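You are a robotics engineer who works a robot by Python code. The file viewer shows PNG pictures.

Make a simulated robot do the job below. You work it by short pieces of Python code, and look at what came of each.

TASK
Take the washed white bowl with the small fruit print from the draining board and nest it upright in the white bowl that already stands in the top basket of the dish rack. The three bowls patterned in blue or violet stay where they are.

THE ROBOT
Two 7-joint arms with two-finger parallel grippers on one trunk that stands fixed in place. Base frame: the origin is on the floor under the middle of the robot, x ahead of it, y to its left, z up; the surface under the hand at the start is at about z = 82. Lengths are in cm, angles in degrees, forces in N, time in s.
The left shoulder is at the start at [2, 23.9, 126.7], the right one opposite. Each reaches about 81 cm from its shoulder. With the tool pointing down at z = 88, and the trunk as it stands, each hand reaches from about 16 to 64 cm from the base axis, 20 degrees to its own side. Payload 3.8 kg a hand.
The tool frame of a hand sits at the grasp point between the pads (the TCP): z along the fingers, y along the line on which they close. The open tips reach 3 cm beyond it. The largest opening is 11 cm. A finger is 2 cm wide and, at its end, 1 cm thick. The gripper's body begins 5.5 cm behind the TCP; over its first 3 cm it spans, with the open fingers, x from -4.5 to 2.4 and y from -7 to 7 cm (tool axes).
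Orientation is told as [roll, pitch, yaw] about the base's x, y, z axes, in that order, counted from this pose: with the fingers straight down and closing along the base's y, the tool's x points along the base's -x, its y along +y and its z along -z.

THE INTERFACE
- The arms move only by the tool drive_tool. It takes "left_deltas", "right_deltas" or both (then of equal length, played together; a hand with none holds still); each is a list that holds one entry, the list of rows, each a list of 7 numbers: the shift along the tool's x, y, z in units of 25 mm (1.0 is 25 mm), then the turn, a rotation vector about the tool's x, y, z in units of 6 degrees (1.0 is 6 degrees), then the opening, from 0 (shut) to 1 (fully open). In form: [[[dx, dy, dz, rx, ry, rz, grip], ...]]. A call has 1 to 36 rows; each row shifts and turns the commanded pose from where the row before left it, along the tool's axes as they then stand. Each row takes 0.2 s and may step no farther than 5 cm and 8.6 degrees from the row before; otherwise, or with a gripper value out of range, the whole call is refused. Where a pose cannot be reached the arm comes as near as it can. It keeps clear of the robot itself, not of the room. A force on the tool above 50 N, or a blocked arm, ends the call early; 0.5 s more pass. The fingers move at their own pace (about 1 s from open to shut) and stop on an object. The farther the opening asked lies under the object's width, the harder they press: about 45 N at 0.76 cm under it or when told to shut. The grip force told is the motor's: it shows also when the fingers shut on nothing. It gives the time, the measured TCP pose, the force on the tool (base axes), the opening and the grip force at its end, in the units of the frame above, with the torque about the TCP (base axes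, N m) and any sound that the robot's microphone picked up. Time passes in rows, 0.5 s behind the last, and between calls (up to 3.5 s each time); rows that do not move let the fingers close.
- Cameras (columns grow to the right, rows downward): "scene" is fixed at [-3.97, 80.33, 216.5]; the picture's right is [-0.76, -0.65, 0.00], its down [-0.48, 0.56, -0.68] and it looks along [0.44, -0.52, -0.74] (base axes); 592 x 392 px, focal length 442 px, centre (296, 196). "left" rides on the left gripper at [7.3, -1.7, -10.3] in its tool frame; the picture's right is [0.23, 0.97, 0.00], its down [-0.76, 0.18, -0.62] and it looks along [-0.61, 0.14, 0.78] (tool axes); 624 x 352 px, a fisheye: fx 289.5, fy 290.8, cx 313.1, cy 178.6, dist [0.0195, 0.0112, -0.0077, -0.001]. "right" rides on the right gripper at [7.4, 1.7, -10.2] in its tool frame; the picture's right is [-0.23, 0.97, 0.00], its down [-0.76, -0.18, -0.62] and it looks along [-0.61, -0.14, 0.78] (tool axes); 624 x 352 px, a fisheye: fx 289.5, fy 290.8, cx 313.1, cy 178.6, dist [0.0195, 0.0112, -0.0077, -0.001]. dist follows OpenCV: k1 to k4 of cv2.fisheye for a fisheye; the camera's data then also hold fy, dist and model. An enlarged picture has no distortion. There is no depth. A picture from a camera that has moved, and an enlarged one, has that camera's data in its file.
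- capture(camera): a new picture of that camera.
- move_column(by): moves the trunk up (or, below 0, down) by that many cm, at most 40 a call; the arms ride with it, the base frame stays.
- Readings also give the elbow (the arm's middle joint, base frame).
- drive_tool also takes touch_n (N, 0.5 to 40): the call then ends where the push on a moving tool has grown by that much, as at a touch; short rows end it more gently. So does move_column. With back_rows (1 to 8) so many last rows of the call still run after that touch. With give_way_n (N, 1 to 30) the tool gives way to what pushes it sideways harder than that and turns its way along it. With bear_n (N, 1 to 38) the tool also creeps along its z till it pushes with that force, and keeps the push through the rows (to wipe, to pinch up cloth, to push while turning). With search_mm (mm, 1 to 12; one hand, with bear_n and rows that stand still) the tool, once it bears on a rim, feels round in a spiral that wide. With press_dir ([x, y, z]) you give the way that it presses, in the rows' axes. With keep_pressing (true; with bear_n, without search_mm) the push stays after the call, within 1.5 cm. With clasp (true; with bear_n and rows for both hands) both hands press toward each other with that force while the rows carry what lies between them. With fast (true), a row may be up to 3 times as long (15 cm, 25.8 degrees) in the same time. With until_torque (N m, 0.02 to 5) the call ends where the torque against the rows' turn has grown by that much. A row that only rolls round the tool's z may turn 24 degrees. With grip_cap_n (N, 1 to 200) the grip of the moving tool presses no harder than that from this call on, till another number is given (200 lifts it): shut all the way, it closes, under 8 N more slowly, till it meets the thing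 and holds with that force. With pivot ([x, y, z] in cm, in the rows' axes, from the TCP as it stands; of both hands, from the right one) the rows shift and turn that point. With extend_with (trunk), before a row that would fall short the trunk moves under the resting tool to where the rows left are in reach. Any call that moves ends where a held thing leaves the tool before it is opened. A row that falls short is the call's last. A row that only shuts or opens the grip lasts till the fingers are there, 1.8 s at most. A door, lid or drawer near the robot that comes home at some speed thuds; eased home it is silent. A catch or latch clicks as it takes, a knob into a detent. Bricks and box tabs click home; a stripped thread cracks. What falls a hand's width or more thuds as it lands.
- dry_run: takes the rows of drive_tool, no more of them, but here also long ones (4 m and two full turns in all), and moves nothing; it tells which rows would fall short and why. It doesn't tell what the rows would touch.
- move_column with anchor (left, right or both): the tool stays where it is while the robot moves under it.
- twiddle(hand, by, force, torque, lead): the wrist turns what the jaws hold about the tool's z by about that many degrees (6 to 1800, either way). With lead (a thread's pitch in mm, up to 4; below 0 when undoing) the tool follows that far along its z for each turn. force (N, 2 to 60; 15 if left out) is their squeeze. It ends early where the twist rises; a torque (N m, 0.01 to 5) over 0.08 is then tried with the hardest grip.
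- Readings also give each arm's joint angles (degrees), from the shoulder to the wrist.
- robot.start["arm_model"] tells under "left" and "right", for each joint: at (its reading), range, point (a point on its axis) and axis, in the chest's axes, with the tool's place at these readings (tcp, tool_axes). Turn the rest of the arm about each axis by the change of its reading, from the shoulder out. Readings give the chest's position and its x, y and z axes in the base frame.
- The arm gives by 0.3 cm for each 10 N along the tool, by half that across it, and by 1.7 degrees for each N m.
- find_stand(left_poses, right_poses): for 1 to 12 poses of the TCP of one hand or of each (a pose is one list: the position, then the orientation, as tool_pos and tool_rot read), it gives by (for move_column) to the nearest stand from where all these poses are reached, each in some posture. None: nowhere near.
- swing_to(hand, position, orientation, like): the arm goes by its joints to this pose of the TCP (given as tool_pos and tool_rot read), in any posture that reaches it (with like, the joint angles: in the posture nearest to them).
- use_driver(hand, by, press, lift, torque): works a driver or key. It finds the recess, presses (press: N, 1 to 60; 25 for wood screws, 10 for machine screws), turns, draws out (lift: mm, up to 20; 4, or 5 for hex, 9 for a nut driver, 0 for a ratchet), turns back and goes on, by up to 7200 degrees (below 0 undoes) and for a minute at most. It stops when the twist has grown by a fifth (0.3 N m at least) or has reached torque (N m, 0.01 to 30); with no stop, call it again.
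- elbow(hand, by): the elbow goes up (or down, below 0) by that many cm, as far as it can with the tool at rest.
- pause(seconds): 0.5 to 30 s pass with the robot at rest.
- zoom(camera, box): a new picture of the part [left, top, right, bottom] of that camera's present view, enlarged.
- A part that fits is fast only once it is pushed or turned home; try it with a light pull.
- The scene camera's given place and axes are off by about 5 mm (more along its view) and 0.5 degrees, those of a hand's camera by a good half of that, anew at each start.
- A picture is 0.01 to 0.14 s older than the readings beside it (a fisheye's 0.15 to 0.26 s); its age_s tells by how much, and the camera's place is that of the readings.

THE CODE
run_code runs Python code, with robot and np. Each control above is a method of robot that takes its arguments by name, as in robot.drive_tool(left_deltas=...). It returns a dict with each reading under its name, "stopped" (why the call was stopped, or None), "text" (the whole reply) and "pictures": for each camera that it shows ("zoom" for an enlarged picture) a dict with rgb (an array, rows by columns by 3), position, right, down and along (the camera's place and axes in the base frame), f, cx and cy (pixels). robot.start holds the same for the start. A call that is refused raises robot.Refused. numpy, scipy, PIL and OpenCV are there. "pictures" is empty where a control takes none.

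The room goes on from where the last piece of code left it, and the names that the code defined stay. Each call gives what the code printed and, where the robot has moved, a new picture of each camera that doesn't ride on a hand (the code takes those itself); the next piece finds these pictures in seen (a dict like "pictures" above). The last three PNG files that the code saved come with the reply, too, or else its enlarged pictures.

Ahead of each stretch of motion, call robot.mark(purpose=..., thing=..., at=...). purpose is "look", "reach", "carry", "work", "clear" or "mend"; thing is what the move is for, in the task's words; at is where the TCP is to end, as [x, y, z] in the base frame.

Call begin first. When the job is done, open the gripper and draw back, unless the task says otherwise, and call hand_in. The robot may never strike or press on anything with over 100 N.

Request:
begin()

```text
The code runs in /workdir/runs/start0.
t: 0.0
left_tool_pos: [41.19, 39.05, 147.03]
left_tool_rot: [0.0, -0.2, 0.0]
left_ft_force: [-1.4, -0.1, -0.2]
left_ft_torque: [0.0, -0.01, 0.0]
left_grip_width: 11.02
left_grip_force: 0.1
left_joint angles: [-23.0, 146.7, 37.3, 55.8, 135.0, -115.2, 7.0]
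left_elbow: [15.17, 40.24, 151.53]
right_tool_pos: [35.66, -1.4, 149.69]
right_tool_rot: [0.1, 0.0, -0.1]
right_ft_force: [0.3, -0.5, -0.4]
right_ft_torque: [-0.02, -0.01, 0.03]
right_grip_width: 10.99
right_grip_force: 0.0
right_joint angles: [148.4, 1.4, -105.6, 52.2, 145.7, -115.2, 55.6]
right_elbow: [19.22, -21.71, 153.39]
trunk travel left (down, up): [-36.4, 20.6]
chest position: [-0.03, 0.0, 126.78]
chest axes: [[1.0, -0.0002, 0.0], [0.0002, 1.0, 0.0], [0.0, 0.0, 1.0]]
at 0 s; pictures: scene
```

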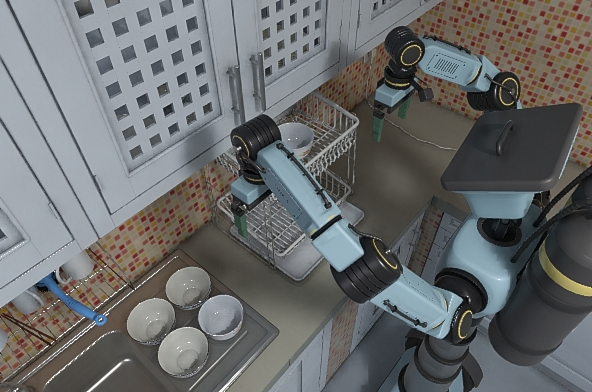

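```python
from PIL import Image
import cv2
print(robot.start.keys())
print(robot.start['arm_model'])
def save(p,name,scale=1):
    im=Image.fromarray(np.asarray(p['rgb']).astype(np.uint8))
    if scale!=1: im=im.resize((int(im.width*scale),int(im.height*scale)),Image.LANCZOS)
    im.save(name)
z1=robot.zoom(camera='scene',box=[110,250,270,392])['pictures']['zoom']
z2=robot.zoom(camera='scene',box=[200,80,380,290])['pictures']['zoom']
L0=robot.capture(camera='left')['pictures']['left']
R0=robot.capture(camera='right')['pictures']['right']
save(z1,'z1.png');save(z2,'z2.png')
Image.fromarray(np.vstack([L0['rgb'],R0['rgb']]).astype(np.uint8)).resize((1248,1408),Image.LANCZOS).save('h.png')
for p in (z1,z2,L0,R0): print({k:(v if k!='rgb' else np.shape(v)) for k,v in p.items()})
```

```text
dict_keys(['stopped', 'text', 't', 'left_tool_pos', 'left_tool_rot', 'left_ft_force', 'left_ft_torque', 'left_grip_width', 'left_grip_force', 'left_joint angles', 'left_elbow', 'right_tool_pos', 'right_tool_rot', 'right_ft_force', 'right_ft_torque', 'right_grip_width', 'right_grip_force', 'right_joint angles', 'right_elbow', 'trunk travel left (down, up)', 'chest position', 'chest axes', 'pictures', 'arm_model'])
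{'left': {'at': [-23.02, 146.68, 37.28, 55.82, 134.98, -115.17, 7.03], 'range': [[-66.0, 170.0], [-23.0, 147.0], [-147.0, 147.0], [2.0, 144.0], [-164.0, 164.0], [-115.0, 115.0], [-172.0, 172.0]], 'point': [[2.0, 16.98, 0.0], [2.0, 23.88, 0.0], [5.16, 29.19, 7.44], [15.09, 40.1, 24.78], [22.99, 41.23, 30.75], [41.15, 39.01, 39.41], [41.16, 39.0, 33.91]], 'axis': [[0.0, -1.0, 0.0], [0.9204, 0.0, -0.391], [-0.3267, -0.5494, -0.7691], [0.3865, 0.6649, -0.6392], [-0.8971, 0.1101, -0.428], [-0.1217, -0.9926, -0.0002], [-0.003, 0.0001, 1.0]], 'slides': [False, False, False, False, False, False, False], 'tcp': [41.21, 39.0, 20.41], 'tool_axes': [[-1.0, -0.0007, -0.003], [-0.0007, 1.0, -0.0001], [0.003, -0.0001, -1.0]]}, 'right': {'at': [148.4, 1.37, -105.6, 52.18, 145.68, -115.16, 55.55], 'range': [[-66.0, 170.0], [-23.0, 147.0], [-147.0, 147.0], [2.0, 144.0], [-164.0, 164.0], [-115.0, 115.0], [-172.0, 172.0]], 'point': [[2.0, -16.98, 0.0], [2.0, -23.88, 0.0], [7.07, -24.11, 8.24], [19.6, -21.81, 27.09], [25.26, -16.5, 33.36], [35.61, -1.41, 41.99], [35.62, -1.4, 36.49]], 'axis': [[0.0, -1.0, 0.0], [0.8518, 0.0, -0.5239], [0.5238, -0.024, 0.8515], [-0.817, 0.2688, 0.5101], [0.5116, 0.7459, 0.4264], [0.8247, -0.5656, -0.0001], [0.0006, 0.0011, -1.0]], 'slides': [False, False, False, False, False, False, False], 'tcp': [35.62, -1.39, 22.99], 'tool_axes': [[-1.0, -0.0001, -0.0006], [-0.0001, 1.0, 0.0011], [0.0006, 0.0011, -1.0]]}}
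{'position': array([ -3.97,  80.33, 216.5 ]), 'right': array([-0.7615, -0.6482,  0.    ]), 'down': array([-0.4774,  0.5608, -0.6765]), 'along': array([ 0.4385, -0.5151, -0.7364]), 'f': 1220.5, 'cx': 588.6, 'cy': -149.1, 'age_s': 0.041, 'rgb': (392, 592, 3)}
{'position': array([ -3.97,  80.33, 216.5 ]), 'right': array([-0.7615, -0.6482,  0.    ]), 'down': array([-0.4774,  0.5608, -0.6765]), 'along': array([ 0.4385, -0.5151, -0.7364]), 'f': 825.3, 'cx': 307.2, 'cy': 216.5, 'age_s': 0.041, 'rgb': (392, 592, 3)}
{'position': array([ 33.93,  37.24, 157.21]), 'right': array([-0.2279,  0.9737, -0.0014]), 'down': array([0.7598, 0.1787, 0.6251]), 'along': array([ 0.6089,  0.1414, -0.7805]), 'f': 289.5, 'cx': 313.1, 'cy': 178.6, 'fy': 290.8, 'dist': array([ 0.0195,  0.0112, -0.0077, -0.001 ]), 'model': 'fisheye', 'age_s': 0.241, 'rgb': (352, 624, 3)}
{'position': array([ 28.32,   0.26, 160.05]), 'right': array([0.2283, 0.9736, 0.0025]), 'down': array([ 0.7613, -0.1801,  0.623 ]), 'along': array([ 0.607 , -0.1403, -0.7823]), 'f': 289.5, 'cx': 313.1, 'cy': 178.6, 'fy': 290.8, 'dist': array([ 0.0195,  0.0112, -0.0077, -0.001 ]), 'model': 'fisheye', 'age_s': 0.207, 'rgb': (352, 624, 3)}
at 0 s; pictures: z1.png, z2.png, h.png
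```

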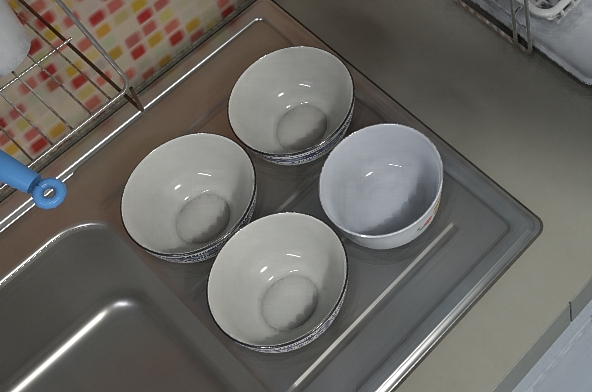

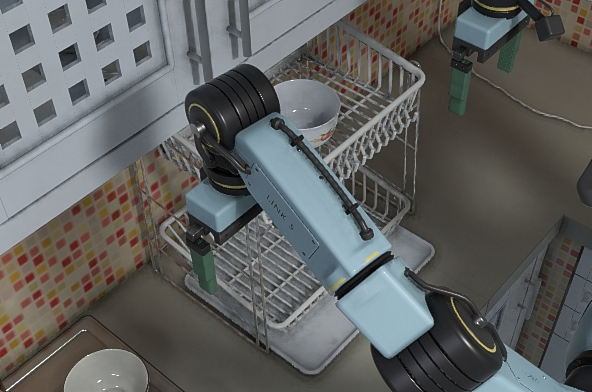

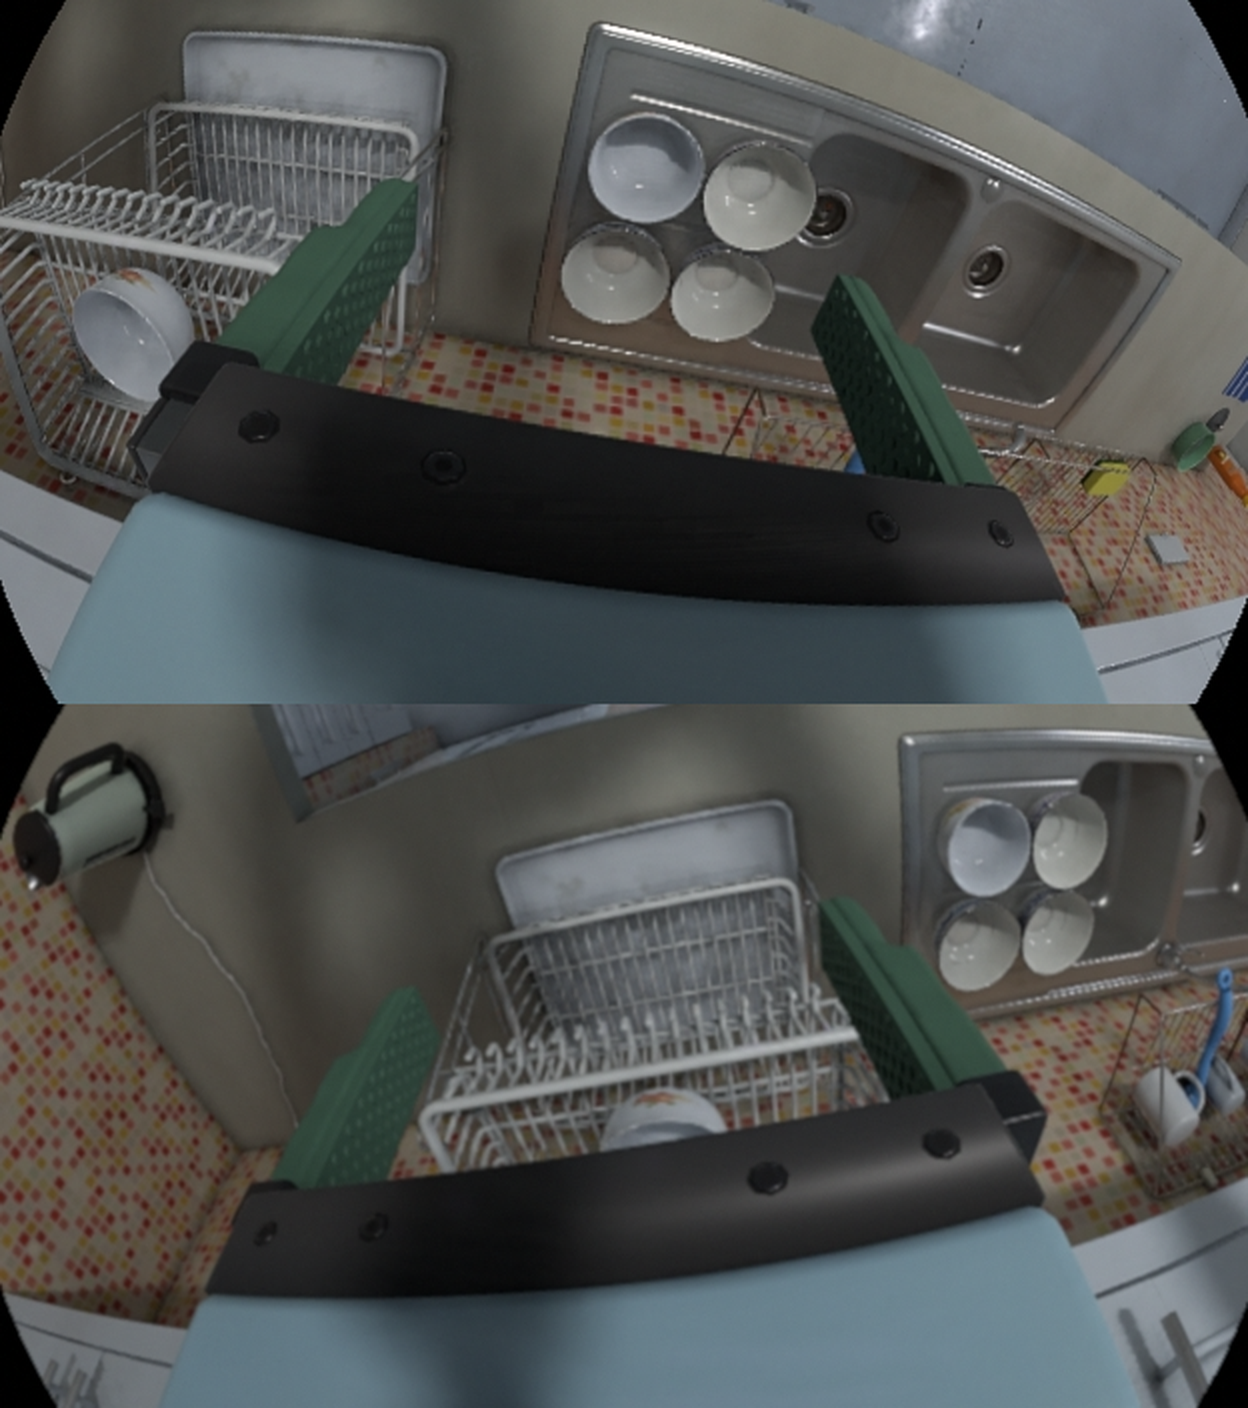

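```python
S0=robot.capture(camera='scene')['pictures']['scene']
zs_src=robot.zoom(camera='scene',box=[186,290,256,346])['pictures']['zoom']
zs_dst=robot.zoom(camera='scene',box=[260,108,330,164])['pictures']['zoom']
zl_src=robot.zoom(camera='left',box=[278,46,368,124])['pictures']['zoom']
zl_dst=robot.zoom(camera='left',box=[20,120,120,210])['pictures']['zoom']
zr_src=robot.zoom(camera='right',box=[455,35,535,110])['pictures']['zoom']
zr_dst=robot.zoom(camera='right',box=[290,180,380,240])['pictures']['zoom']
def stack(ps,name,s=1):
    W=max(p['rgb'].shape[1] for p in ps)
    ims=[np.pad(p['rgb'],((0,0),(0,W-p['rgb'].shape[1]),(0,0))) for p in ps]
    im=Image.fromarray(np.vstack(ims).astype(np.uint8))
    im=im.resize((int(im.width*s),int(im.height*s)),Image.LANCZOS); im.save(name)
stack([zs_src,zs_dst],'a.png',1.5);stack([zl_src,zl_dst],'b.png',1.5);stack([zr_src,zr_dst],'c.png',1.5)
for p in (zs_src,zs_dst,zl_src,zl_dst,zr_src,zr_dst): print({k:(v if k!='rgb' else np.shape(v)) for k,v in p.items()})
```

```text
{'position': array([ -3.97,  80.33, 216.5 ]), 'right': array([-0.7615, -0.6482,  0.    ]), 'down': array([-0.4774,  0.5608, -0.6765]), 'along': array([ 0.4385, -0.5151, -0.7364]), 'f': 3094.9, 'cx': 821.0, 'cy': -658.0, 'age_s': 0.041, 'rgb': (392, 592, 3)}
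{'position': array([ -3.97,  80.33, 216.5 ]), 'right': array([-0.7615, -0.6482,  0.    ]), 'down': array([-0.4774,  0.5608, -0.6765]), 'along': array([ 0.4385, -0.5151, -0.7364]), 'f': 3094.9, 'cx': 303.0, 'cy': 616.0, 'age_s': 0.041, 'rgb': (392, 592, 3)}
{'position': array([ 33.93,  37.24, 157.21]), 'right': array([-0.2279,  0.9737, -0.0014]), 'down': array([0.7598, 0.1787, 0.6251]), 'along': array([ 0.6089,  0.1414, -0.7805]), 'f': 1857.3, 'cx': 242.1, 'cy': 947.0, 'age_s': 0.241, 'rgb': (624, 624, 3)}
{'position': array([ 33.93,  37.24, 157.21]), 'right': array([-0.2279,  0.9737, -0.0014]), 'down': array([0.7598, 0.1787, 0.6251]), 'along': array([ 0.6089,  0.1414, -0.7805]), 'f': 796.8, 'cx': 1243.2, 'cy': 370.2, 'age_s': 0.241, 'rgb': (624, 624, 3)}
{'position': array([ 28.32,   0.26, 160.05]), 'right': array([0.2283, 0.9736, 0.0025]), 'down': array([ 0.7613, -0.1801,  0.623 ]), 'along': array([ 0.607 , -0.1403, -0.7823]), 'f': 1227.3, 'cx': -663.6, 'cy': 886.2, 'age_s': 0.207, 'rgb': (624, 624, 3)}
{'position': array([ 28.32,   0.26, 160.05]), 'right': array([0.2283, 0.9736, 0.0025]), 'down': array([ 0.7613, -0.1801,  0.623 ]), 'along': array([ 0.607 , -0.1403, -0.7823]), 'f': 1953.4, 'cx': 157.8, 'cy': 94.1, 'age_s': 0.207, 'rgb': (624, 624, 3)}
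at 0 s; pictures: a.png, b.png, c.png
```

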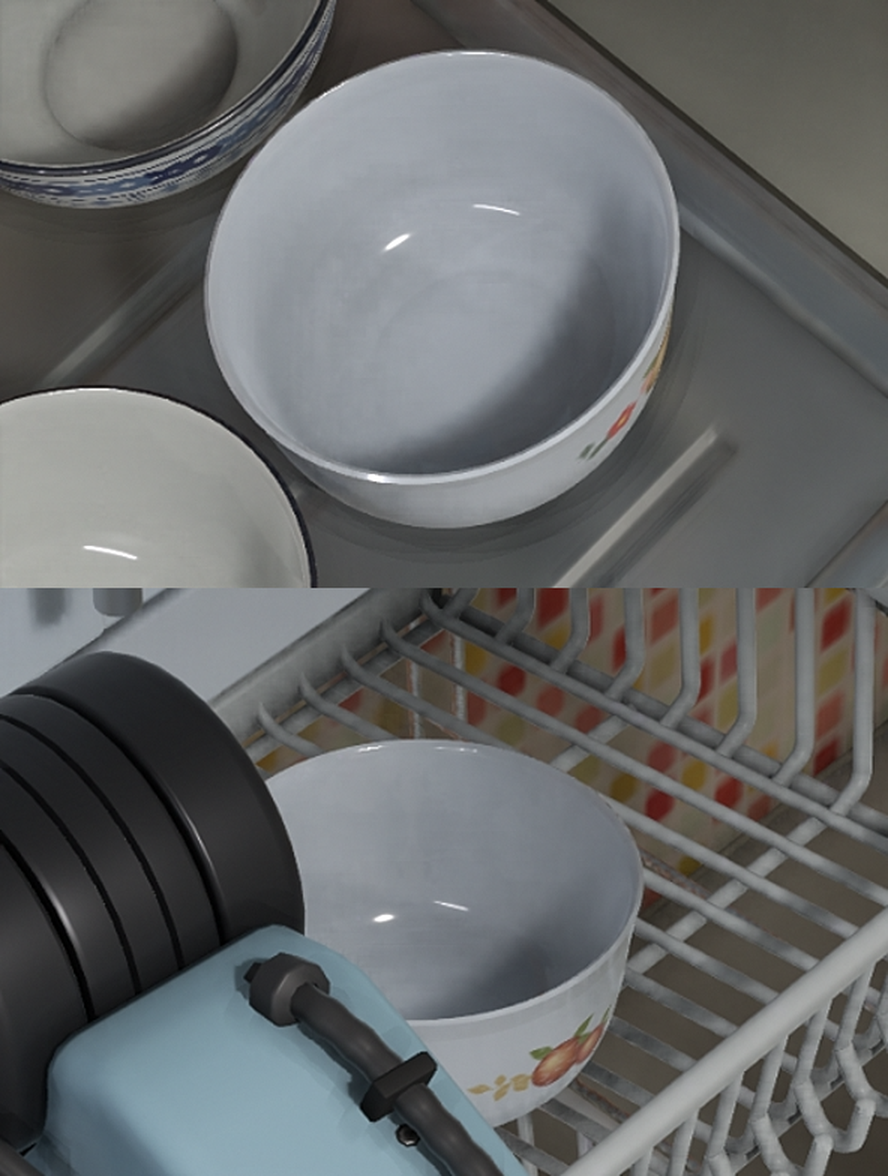

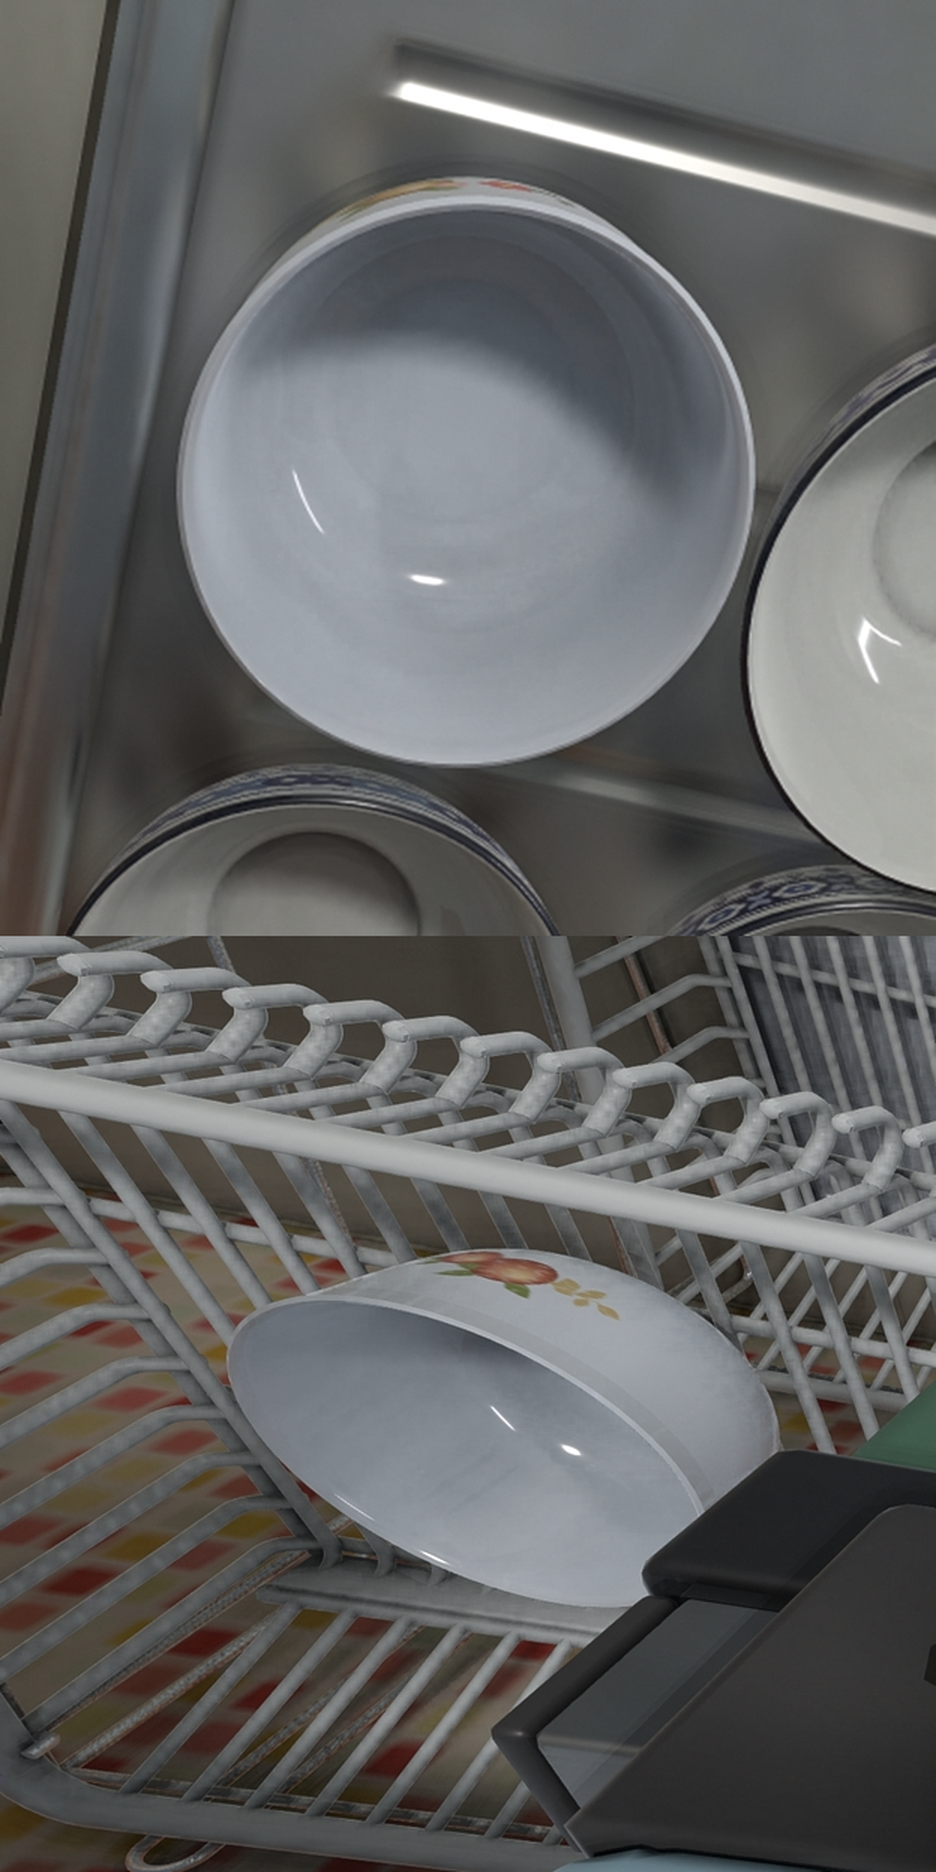

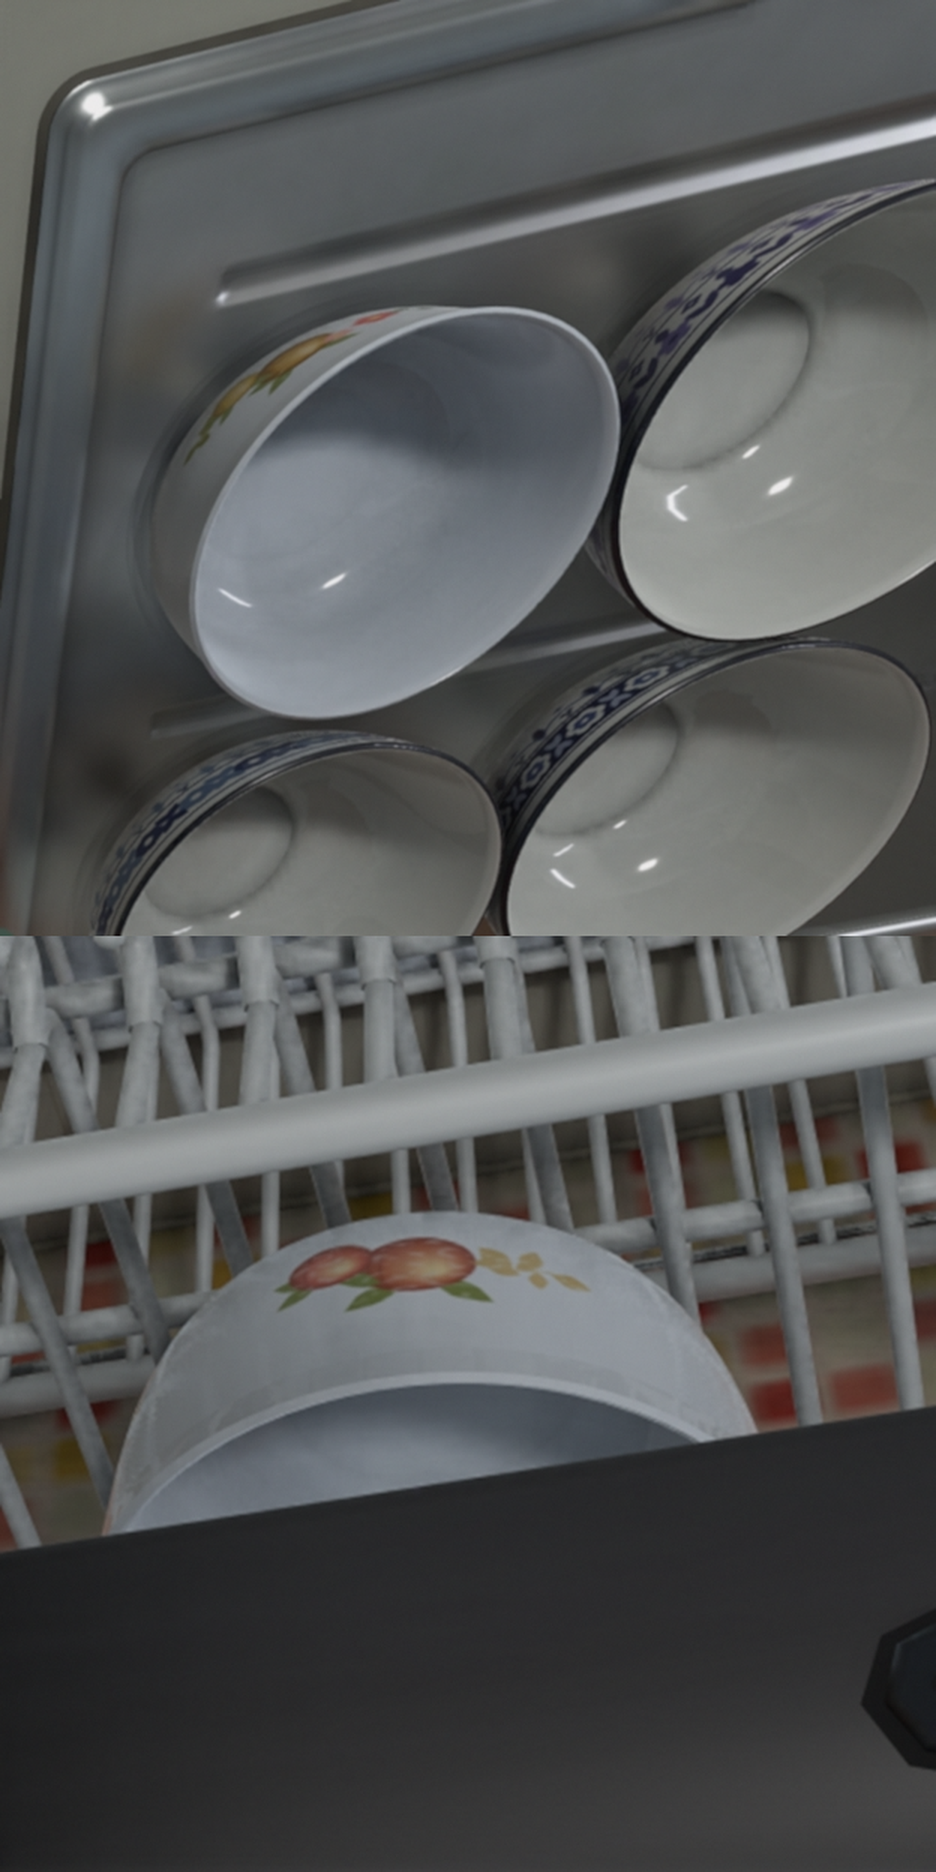

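```python
from scipy.optimize import least_squares
from scipy.spatial.transform import Rotation as Rot
def ray(p,u,v):
    if p.get('model')=='fisheye':
        K=np.array([[p['f'],0,p['cx']],[0,p['fy'],p['cy']],[0,0,1.]])
        xd=(u-p['cx'])/p['f']; yd=(v-p['cy'])/p['fy']; td=np.hypot(xd,yd); k=p['dist']; t=td
        for _ in range(30): t=td/(1+k[0]*t**2+k[1]*t**4+k[2]*t**6+k[3]*t**8)
        s=np.sin(t)/max(td,1e-9)
        d=xd*s*p['right']+yd*s*p['down']+np.cos(t)*p['along']
    else:
        d=(u-p['cx'])/p['f']*p['right']+(v-p['cy'])/p['f']*p['down']+p['along']
    return d/np.linalg.norm(d)
def proj(p,X):
    X=np.atleast_2d(X)-p['position']; x=X@p['right'];y=X@p['down'];z=X@p['along']
    if p.get('model')=='fisheye':
        r=np.hypot(x,y);t=np.arctan2(r,z);k=p['dist'];td=t*(1+k[0]*t**2+k[1]*t**4+k[2]*t**6+k[3]*t**8)
        return np.c_[p['cx']+p['f']*td*x/r,p['cy']+p['fy']*td*y/r]
    return np.c_[p['cx']+p['f']*x/z,p['cy']+p['f']*y/z]
def onz(p,u,v,z):
    d=ray(p,u,v);return p['position']+d*(z-p['position'][2])/d[2]
def tri(obs):
    A=np.zeros((3,3));b=np.zeros(3)
    for p,u,v in obs:
        d=ray(p,u,v);M=np.eye(3)-np.outer(d,d);A+=M;b+=M@p['position']
    X=np.linalg.solve(A,b)
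    return X,[round(float(np.linalg.norm(np.cross(X-p['position'],ray(p,u,v)))),2) for p,u,v in obs]
def fitc(obs,x0,fix=None):
    def res(x):
        r=[]
        for p,pts in obs:
            for u,v in pts:
                X=onz(p,u,v,x[2]); r.append(np.hypot(X[0]-x[0],X[1]-x[1])-x[3])
        if fix:
            for i,val in fix.items(): r.append(100*(x[i]-val))
        return r
    s=least_squares(res,x0); return s.x.round(2),np.std(s.fun).round(3)
def P(pts,off=0,s=1.5): return [(u/s,(v-off)/s) for u,v in pts]
o1=(zs_src,P([(470,50),(580,76),(660,180),(680,260),(655,350),(570,440),(400,483),(290,448),(220,365),(205,290),(240,180),(330,92)]))
o2=(zl_src,P([(178,480),(200,370),(280,270),(470,196),(640,255),(740,400),(755,480),(720,615),(600,735),(460,768),(300,720),(205,600)]))
o3=(zr_src,P([(500,308),(590,345),(620,430),(590,545),(480,660),(320,719),(220,680),(190,590),(230,470),(320,372),(420,322)]))
d1=(zs_dst,P([(420,740),(540,757),(620,815),(644,880),(610,955),(520,1005),(420,1027),(280,772)],588))
d2=(zl_dst,P([(228,1360),(260,1308),(340,1298),(480,1333),(600,1400),(700,1500),(620,1607),(520,1595),(400,1545),(290,1465)],936))
d3=(zr_dst,P([(120,1525),(250,1420),(440,1373),(600,1393),(715,1437)],936))
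for o in ([o1,o2,o3],[o1,o2],[o2,o3],[o1,o3]): print(fitc(o,[50,50,90,7]))
for o in ([d1,d2,d3],[d1,d2],[d2,d3],[d1,d3]): print(fitc(o,[60,5,130,7]))
zc=robot.zoom(camera='scene',box=[200,20,400,200])['pictures']['zoom']; save(zc,'a.png',2)
zc2=robot.zoom(camera='scene',box=[0,100,250,330])['pictures']['zoom']; save(zc2,'b.png',2)
save(S0,'c.png',2.5)
```

```text
(array([57.51, 45.27, 89.9 ,  7.03]), np.float64(0.486))
(array([57.4 , 45.21, 89.33,  7.07]), np.float64(0.409))
(array([57.95, 45.28, 90.03,  7.04]), np.float64(0.158))
(array([57.35, 45.25, 89.95,  7.01]), np.float64(0.573))
(array([ 70.11,  -4.78, 123.57,   6.79]), np.float64(0.434))
(array([ 68.6 ,  -3.  , 125.05,   6.69]), np.float64(0.241))
(array([ 71.15,  -5.53, 122.95,   6.95]), np.float64(0.115))
(array([ 70.18,  -5.28, 123.04,   6.6 ]), np.float64(0.467))
at 0 s; pictures: a.png, b.png, c.png
```

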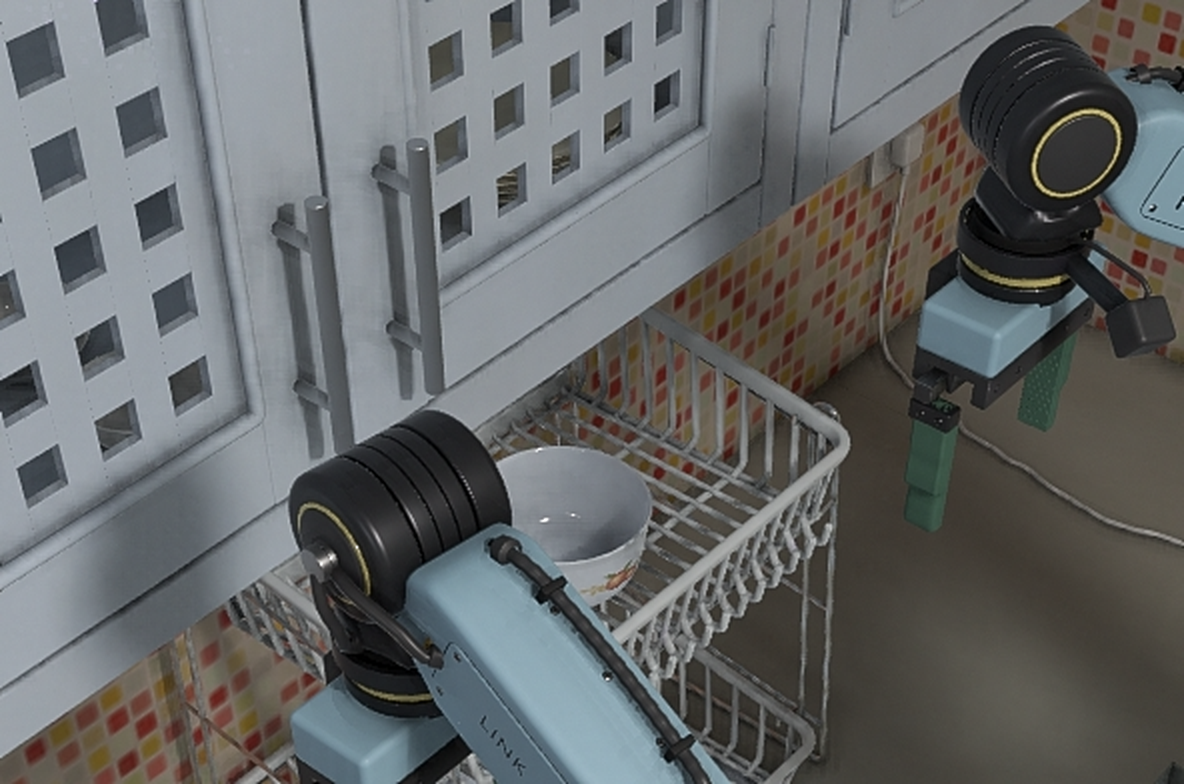

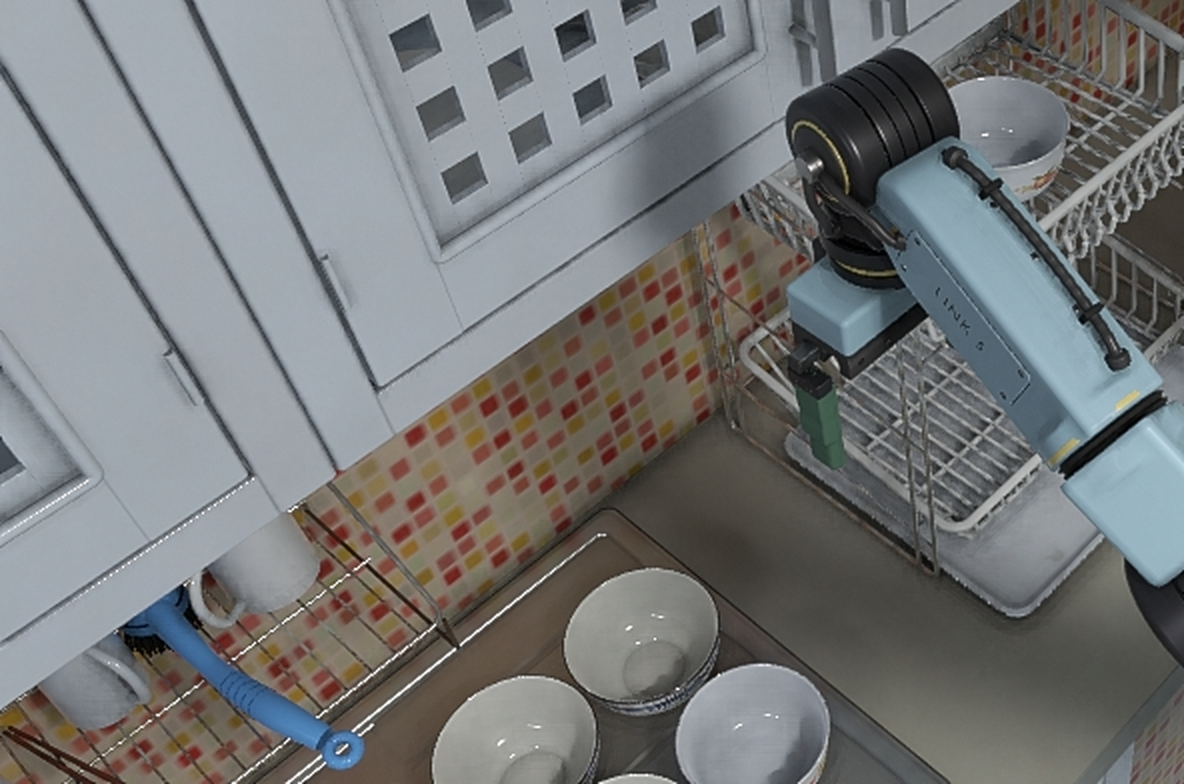

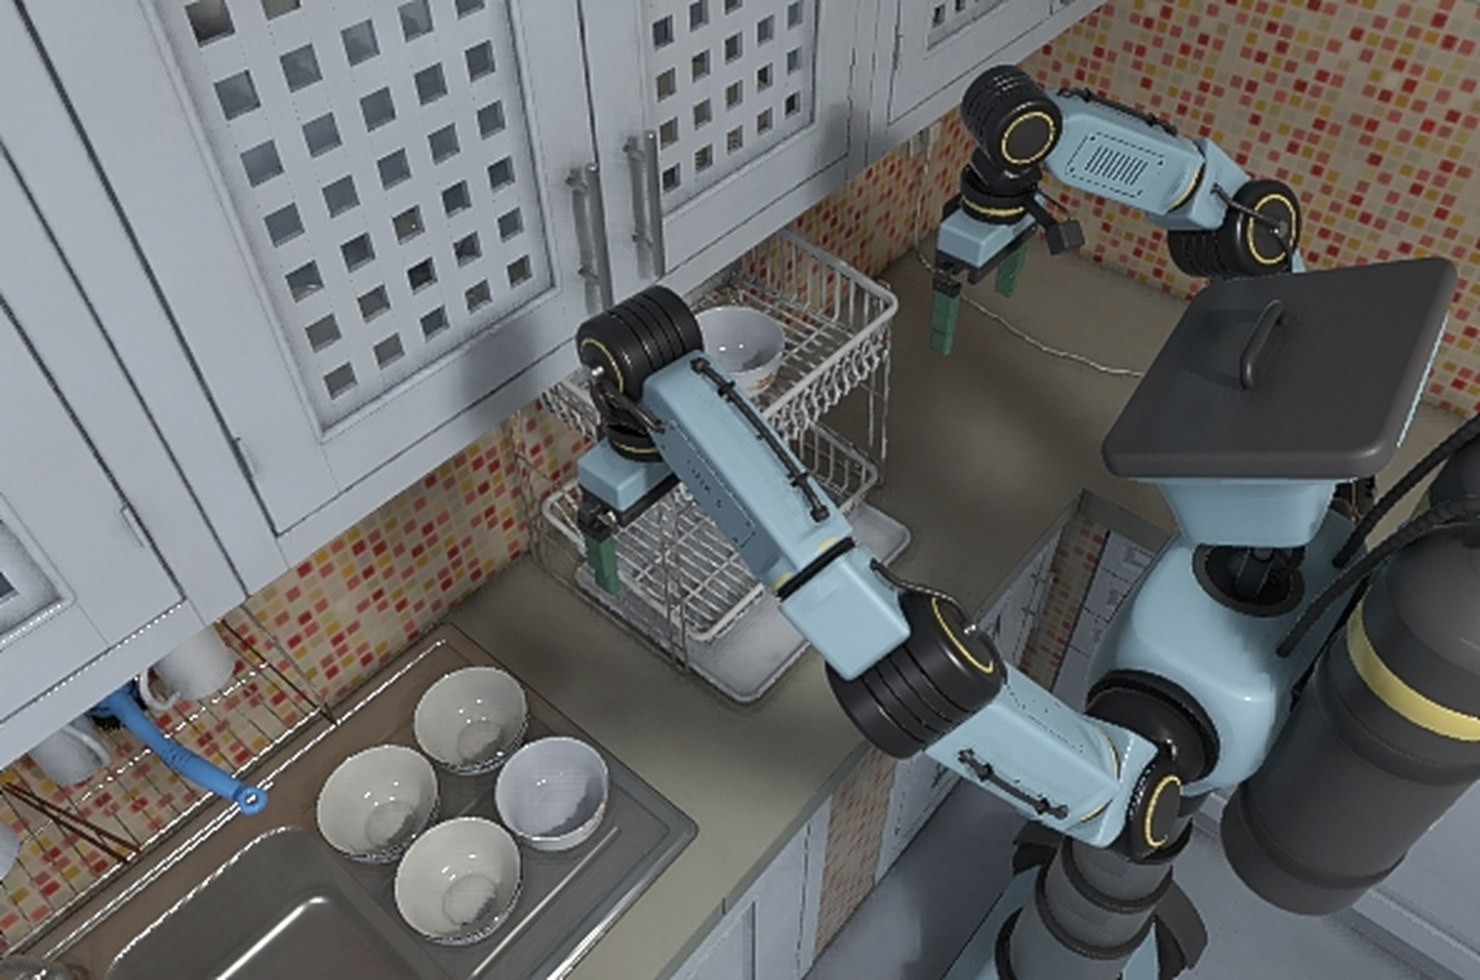

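```python
def fitline(obs,x0):
    # line x = a + s*y, z const
    def res(x):
        r=[]
        d=np.array([x[2],1,0]);d/=np.linalg.norm(d);a=np.array([x[0],0,x[1]])
        for p,pts in obs:
            for u,v in pts:
                e=ray(p,u,v);n=np.cross(e,d);n/=np.linalg.norm(n)
                r.append((a-p['position'])@n)
        return r
    s=least_squares(res,x0);return s.x.round(3),np.round(s.fun,2)
print('cab',fitline([(zc,P([(0,755),(640,315),(900,135)],0,2)),(S0,P([(248,596)],0,2.5)),(L0,P([(0,472),(130,510),(1090,626),(1240,599)],0,2)),(R0,P([(1135,1220),(1248,1180),(20,1303),(180,1328)],704,2))],[60,145,0]))
print('rail',fitline([(zl_dst,P([(0,1080),(936,1255)],936)),(zr_dst,P([(0,1182),(936,1022)],936)),(zc,P([(625,632),(830,462)],0,2))],[60,125,0]))
za=robot.zoom(camera='right',box=[190,90,450,240])['pictures']['zoom']
zb=robot.zoom(camera='left',box=[0,30,240,270])['pictures']['zoom']
save(za,'a.png',2);save(zb,'b.png',2)
stack([L0,R0],'c.png',2)
```

```text
cab (array([6.10680e+01, 1.44909e+02, 4.00000e-03]), array([-0.08,  0.02,  0.  , -0.04, -0.12,  0.87,  0.16, -0.28,  0.15,
       -0.46, -0.48,  0.25]))
rail (array([5.32480e+01, 1.29497e+02, 7.00000e-03]), array([-0.25, -0.07,  0.09,  0.03,  0.18,  0.02]))
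at 0 s; pictures: a.png, b.png, c.png
```

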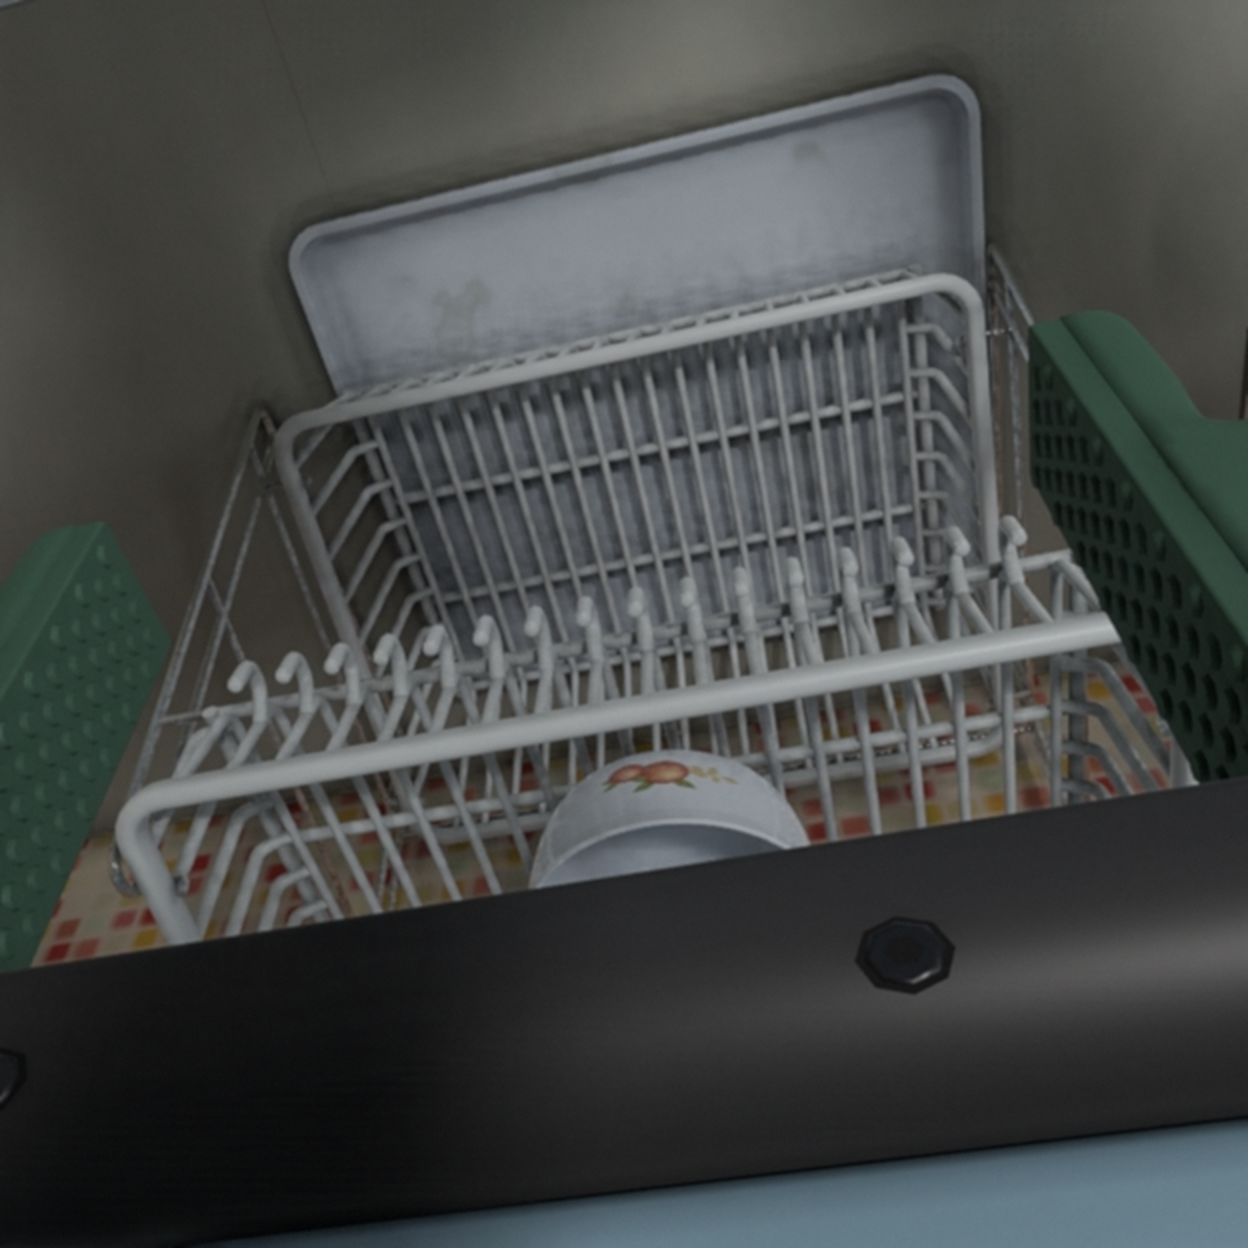

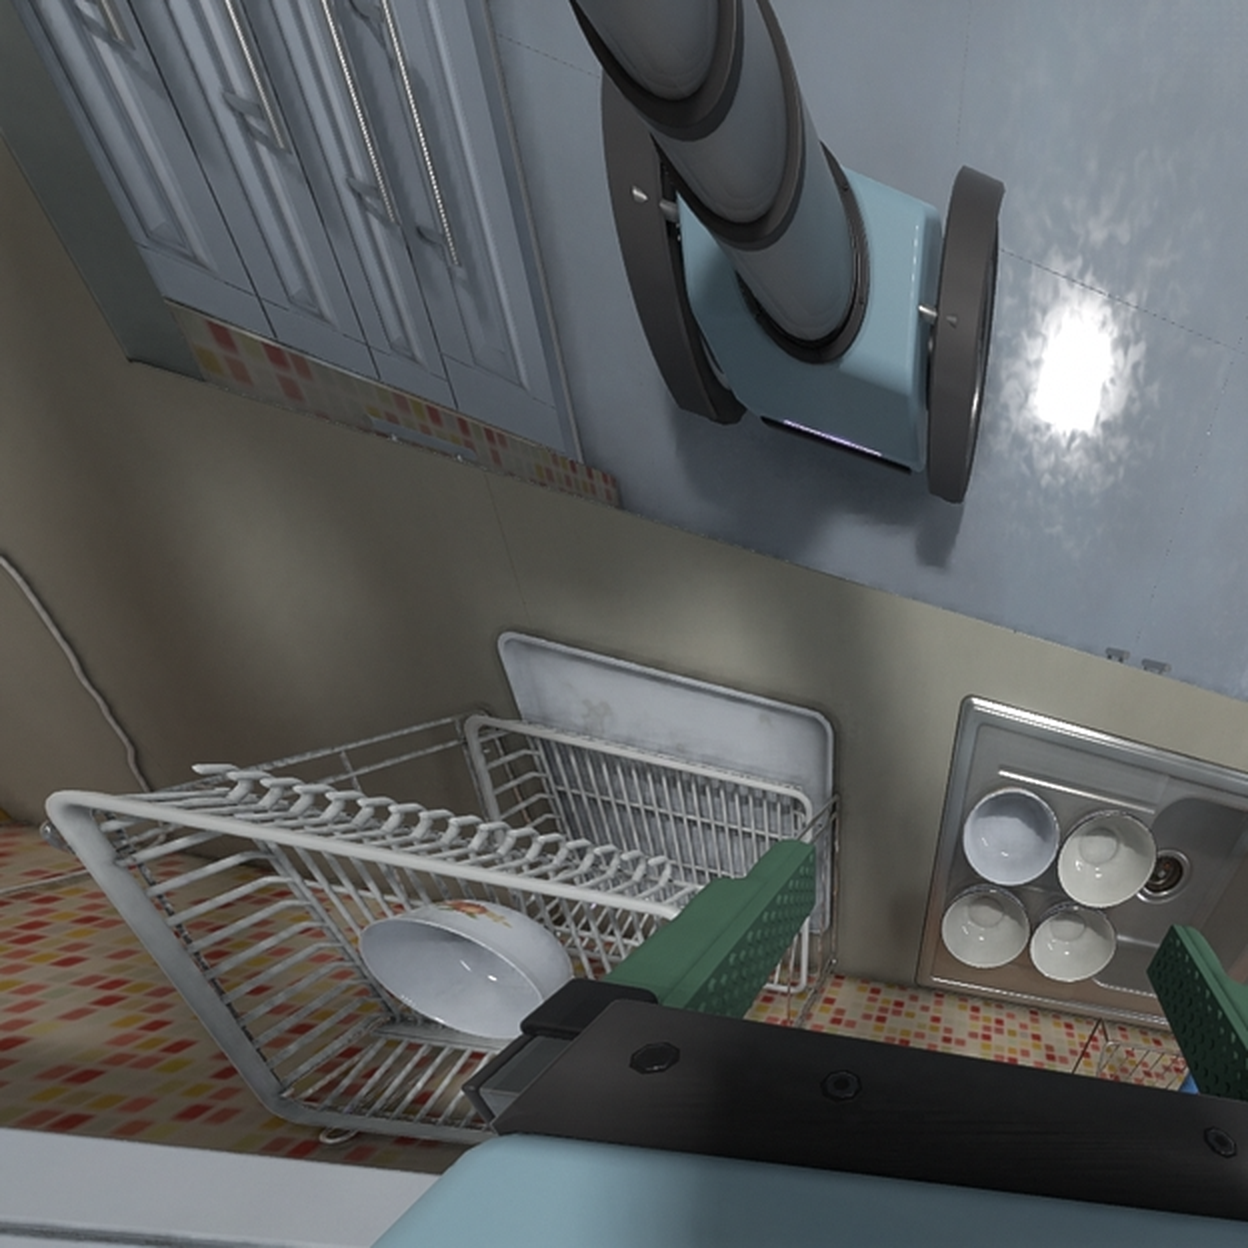

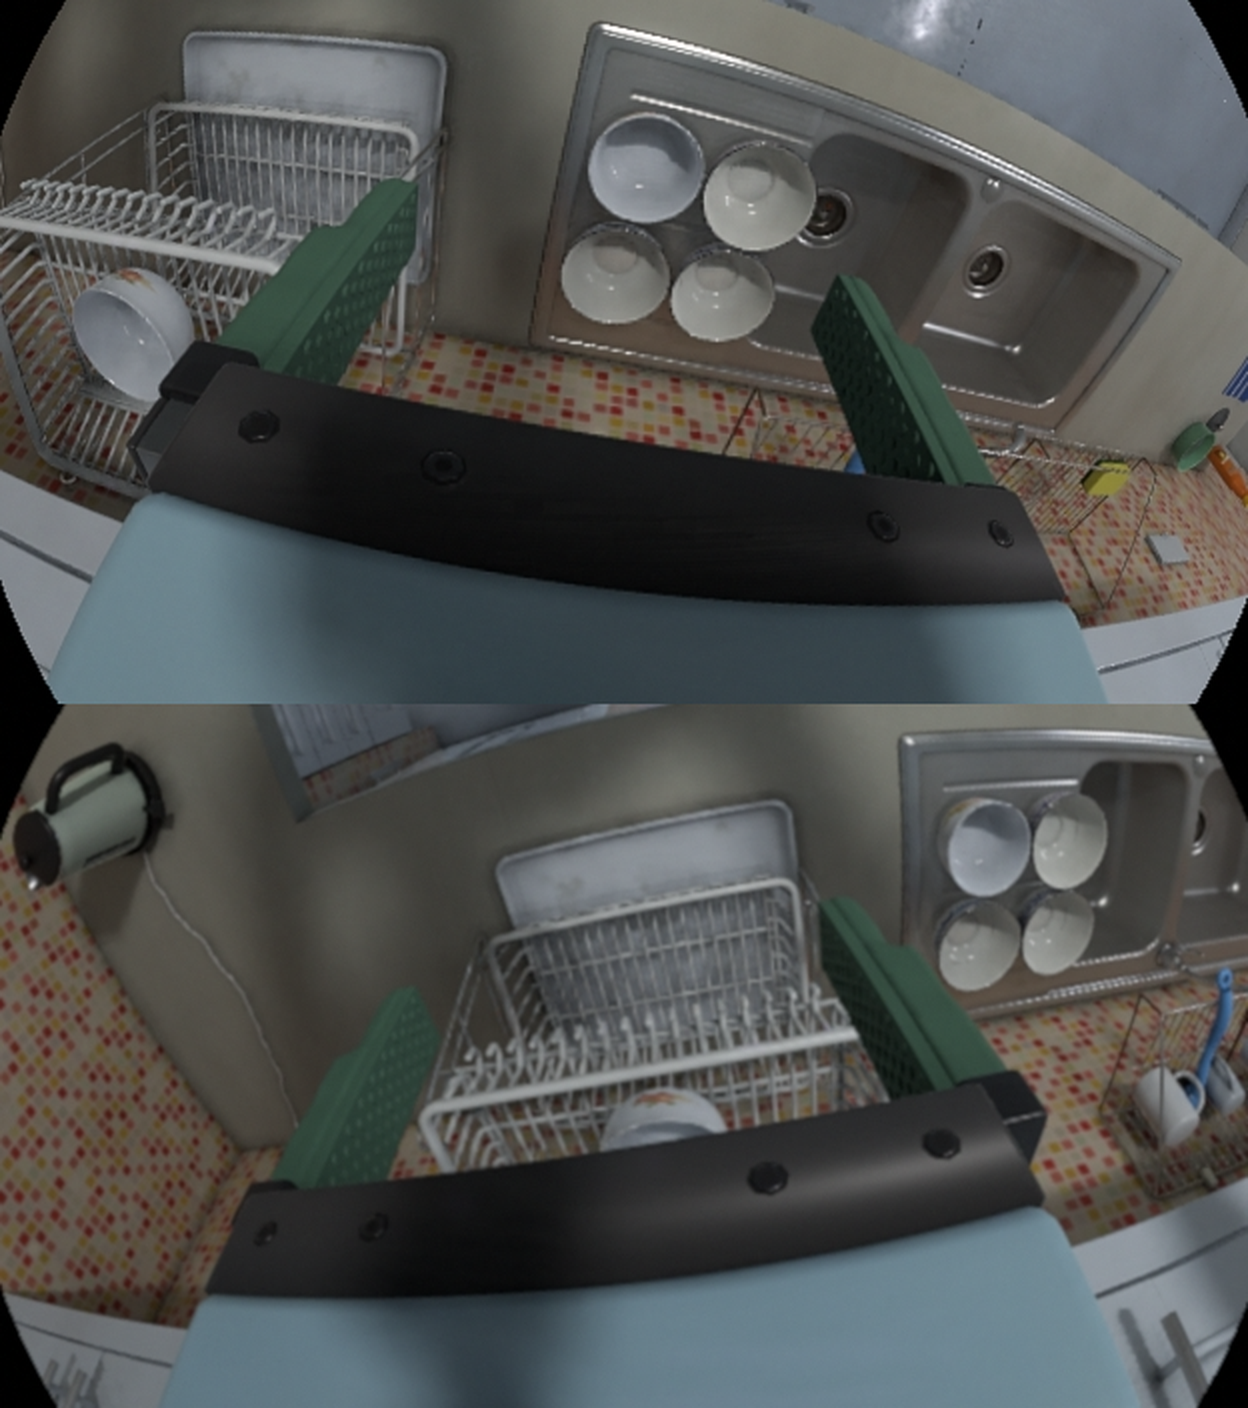

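```python
print('corner',tri([(za,125/2,815/2),(zb,57/2,803/2),(zc,843/2,440/2)]))
print('corner LR',tri([(za,125/2,815/2),(zb,57/2,803/2)]))
print('hook0',tri([(za,236/2,685/2),(zb,197/2,769/2)]))
print('tray corner',tri([(za,297/2,237/2),(zb,500/2,635/2)]))
print('tray corner2',tri([(za,972/2,84/2),(zb,828/2,716/2),(S0,745/2.5,703/2.5)]))
print('sink corner',tri([(zr_src,60/1.5,80/1.5),(zb,968/2,697/2),(S0,697/2.5,828/2.5)]))
print('fruit',tri([(zr_dst,422/1.5,(1263-936)/1.5),(zl_dst,522/1.5,(1272-936)/1.5),(zs_dst,557/1.5,(1062-588)/1.5)]))
print('fruitLR',tri([(zr_dst,422/1.5,(1263-936)/1.5),(zl_dst,522/1.5,(1272-936)/1.5)]))
print('back corner',tri([(zb,275/2,1108/2),(zc,645/2,315/2)]))
zg=robot.zoom(camera='scene',box=[360,15,450,150])['pictures']['zoom']
zg2=robot.zoom(camera='scene',box=[215,105,305,245])['pictures']['zoom']
zh=robot.zoom(camera='right',box=[520,230,624,352])['pictures']['zoom']
save(zg,'a.png',2.5);save(zg2,'b.png',2.5);save(zh,'c.png',1.5)
```

```text
corner (array([ 59.07800908, -26.19921182, 122.48242378]), [0.3, 0.2, 0.5])
corner LR (array([ 59.31388024, -26.42075844, 122.55337165]), [0.04, 0.04])
hook0 (array([ 57.01592576, -21.61451532, 117.98598876]), [0.13, 0.13])
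tray corner (array([ 49.0975858 , -21.99356531,  84.90491414]), [0.07, 0.07])
tray corner2 (array([49.20893316, 17.38893045, 83.75160946]), [0.9, 0.34, 0.6])
sink corner (array([42.36797531, 35.22467487, 82.11566787]), [0.27, 0.33, 0.51])
fruit (array([ 64.51808902,  -4.56808661, 119.29895857]), [0.42, 0.17, 0.56])
fruitLR (array([ 64.88080397,  -4.66584432, 119.30523796]), [0.14, 0.14])
back corner (array([ 69.80683895,  -9.04368407, 136.98438076]), [3.29, 3.29])
at 0 s; pictures: a.png, b.png, c.png
```

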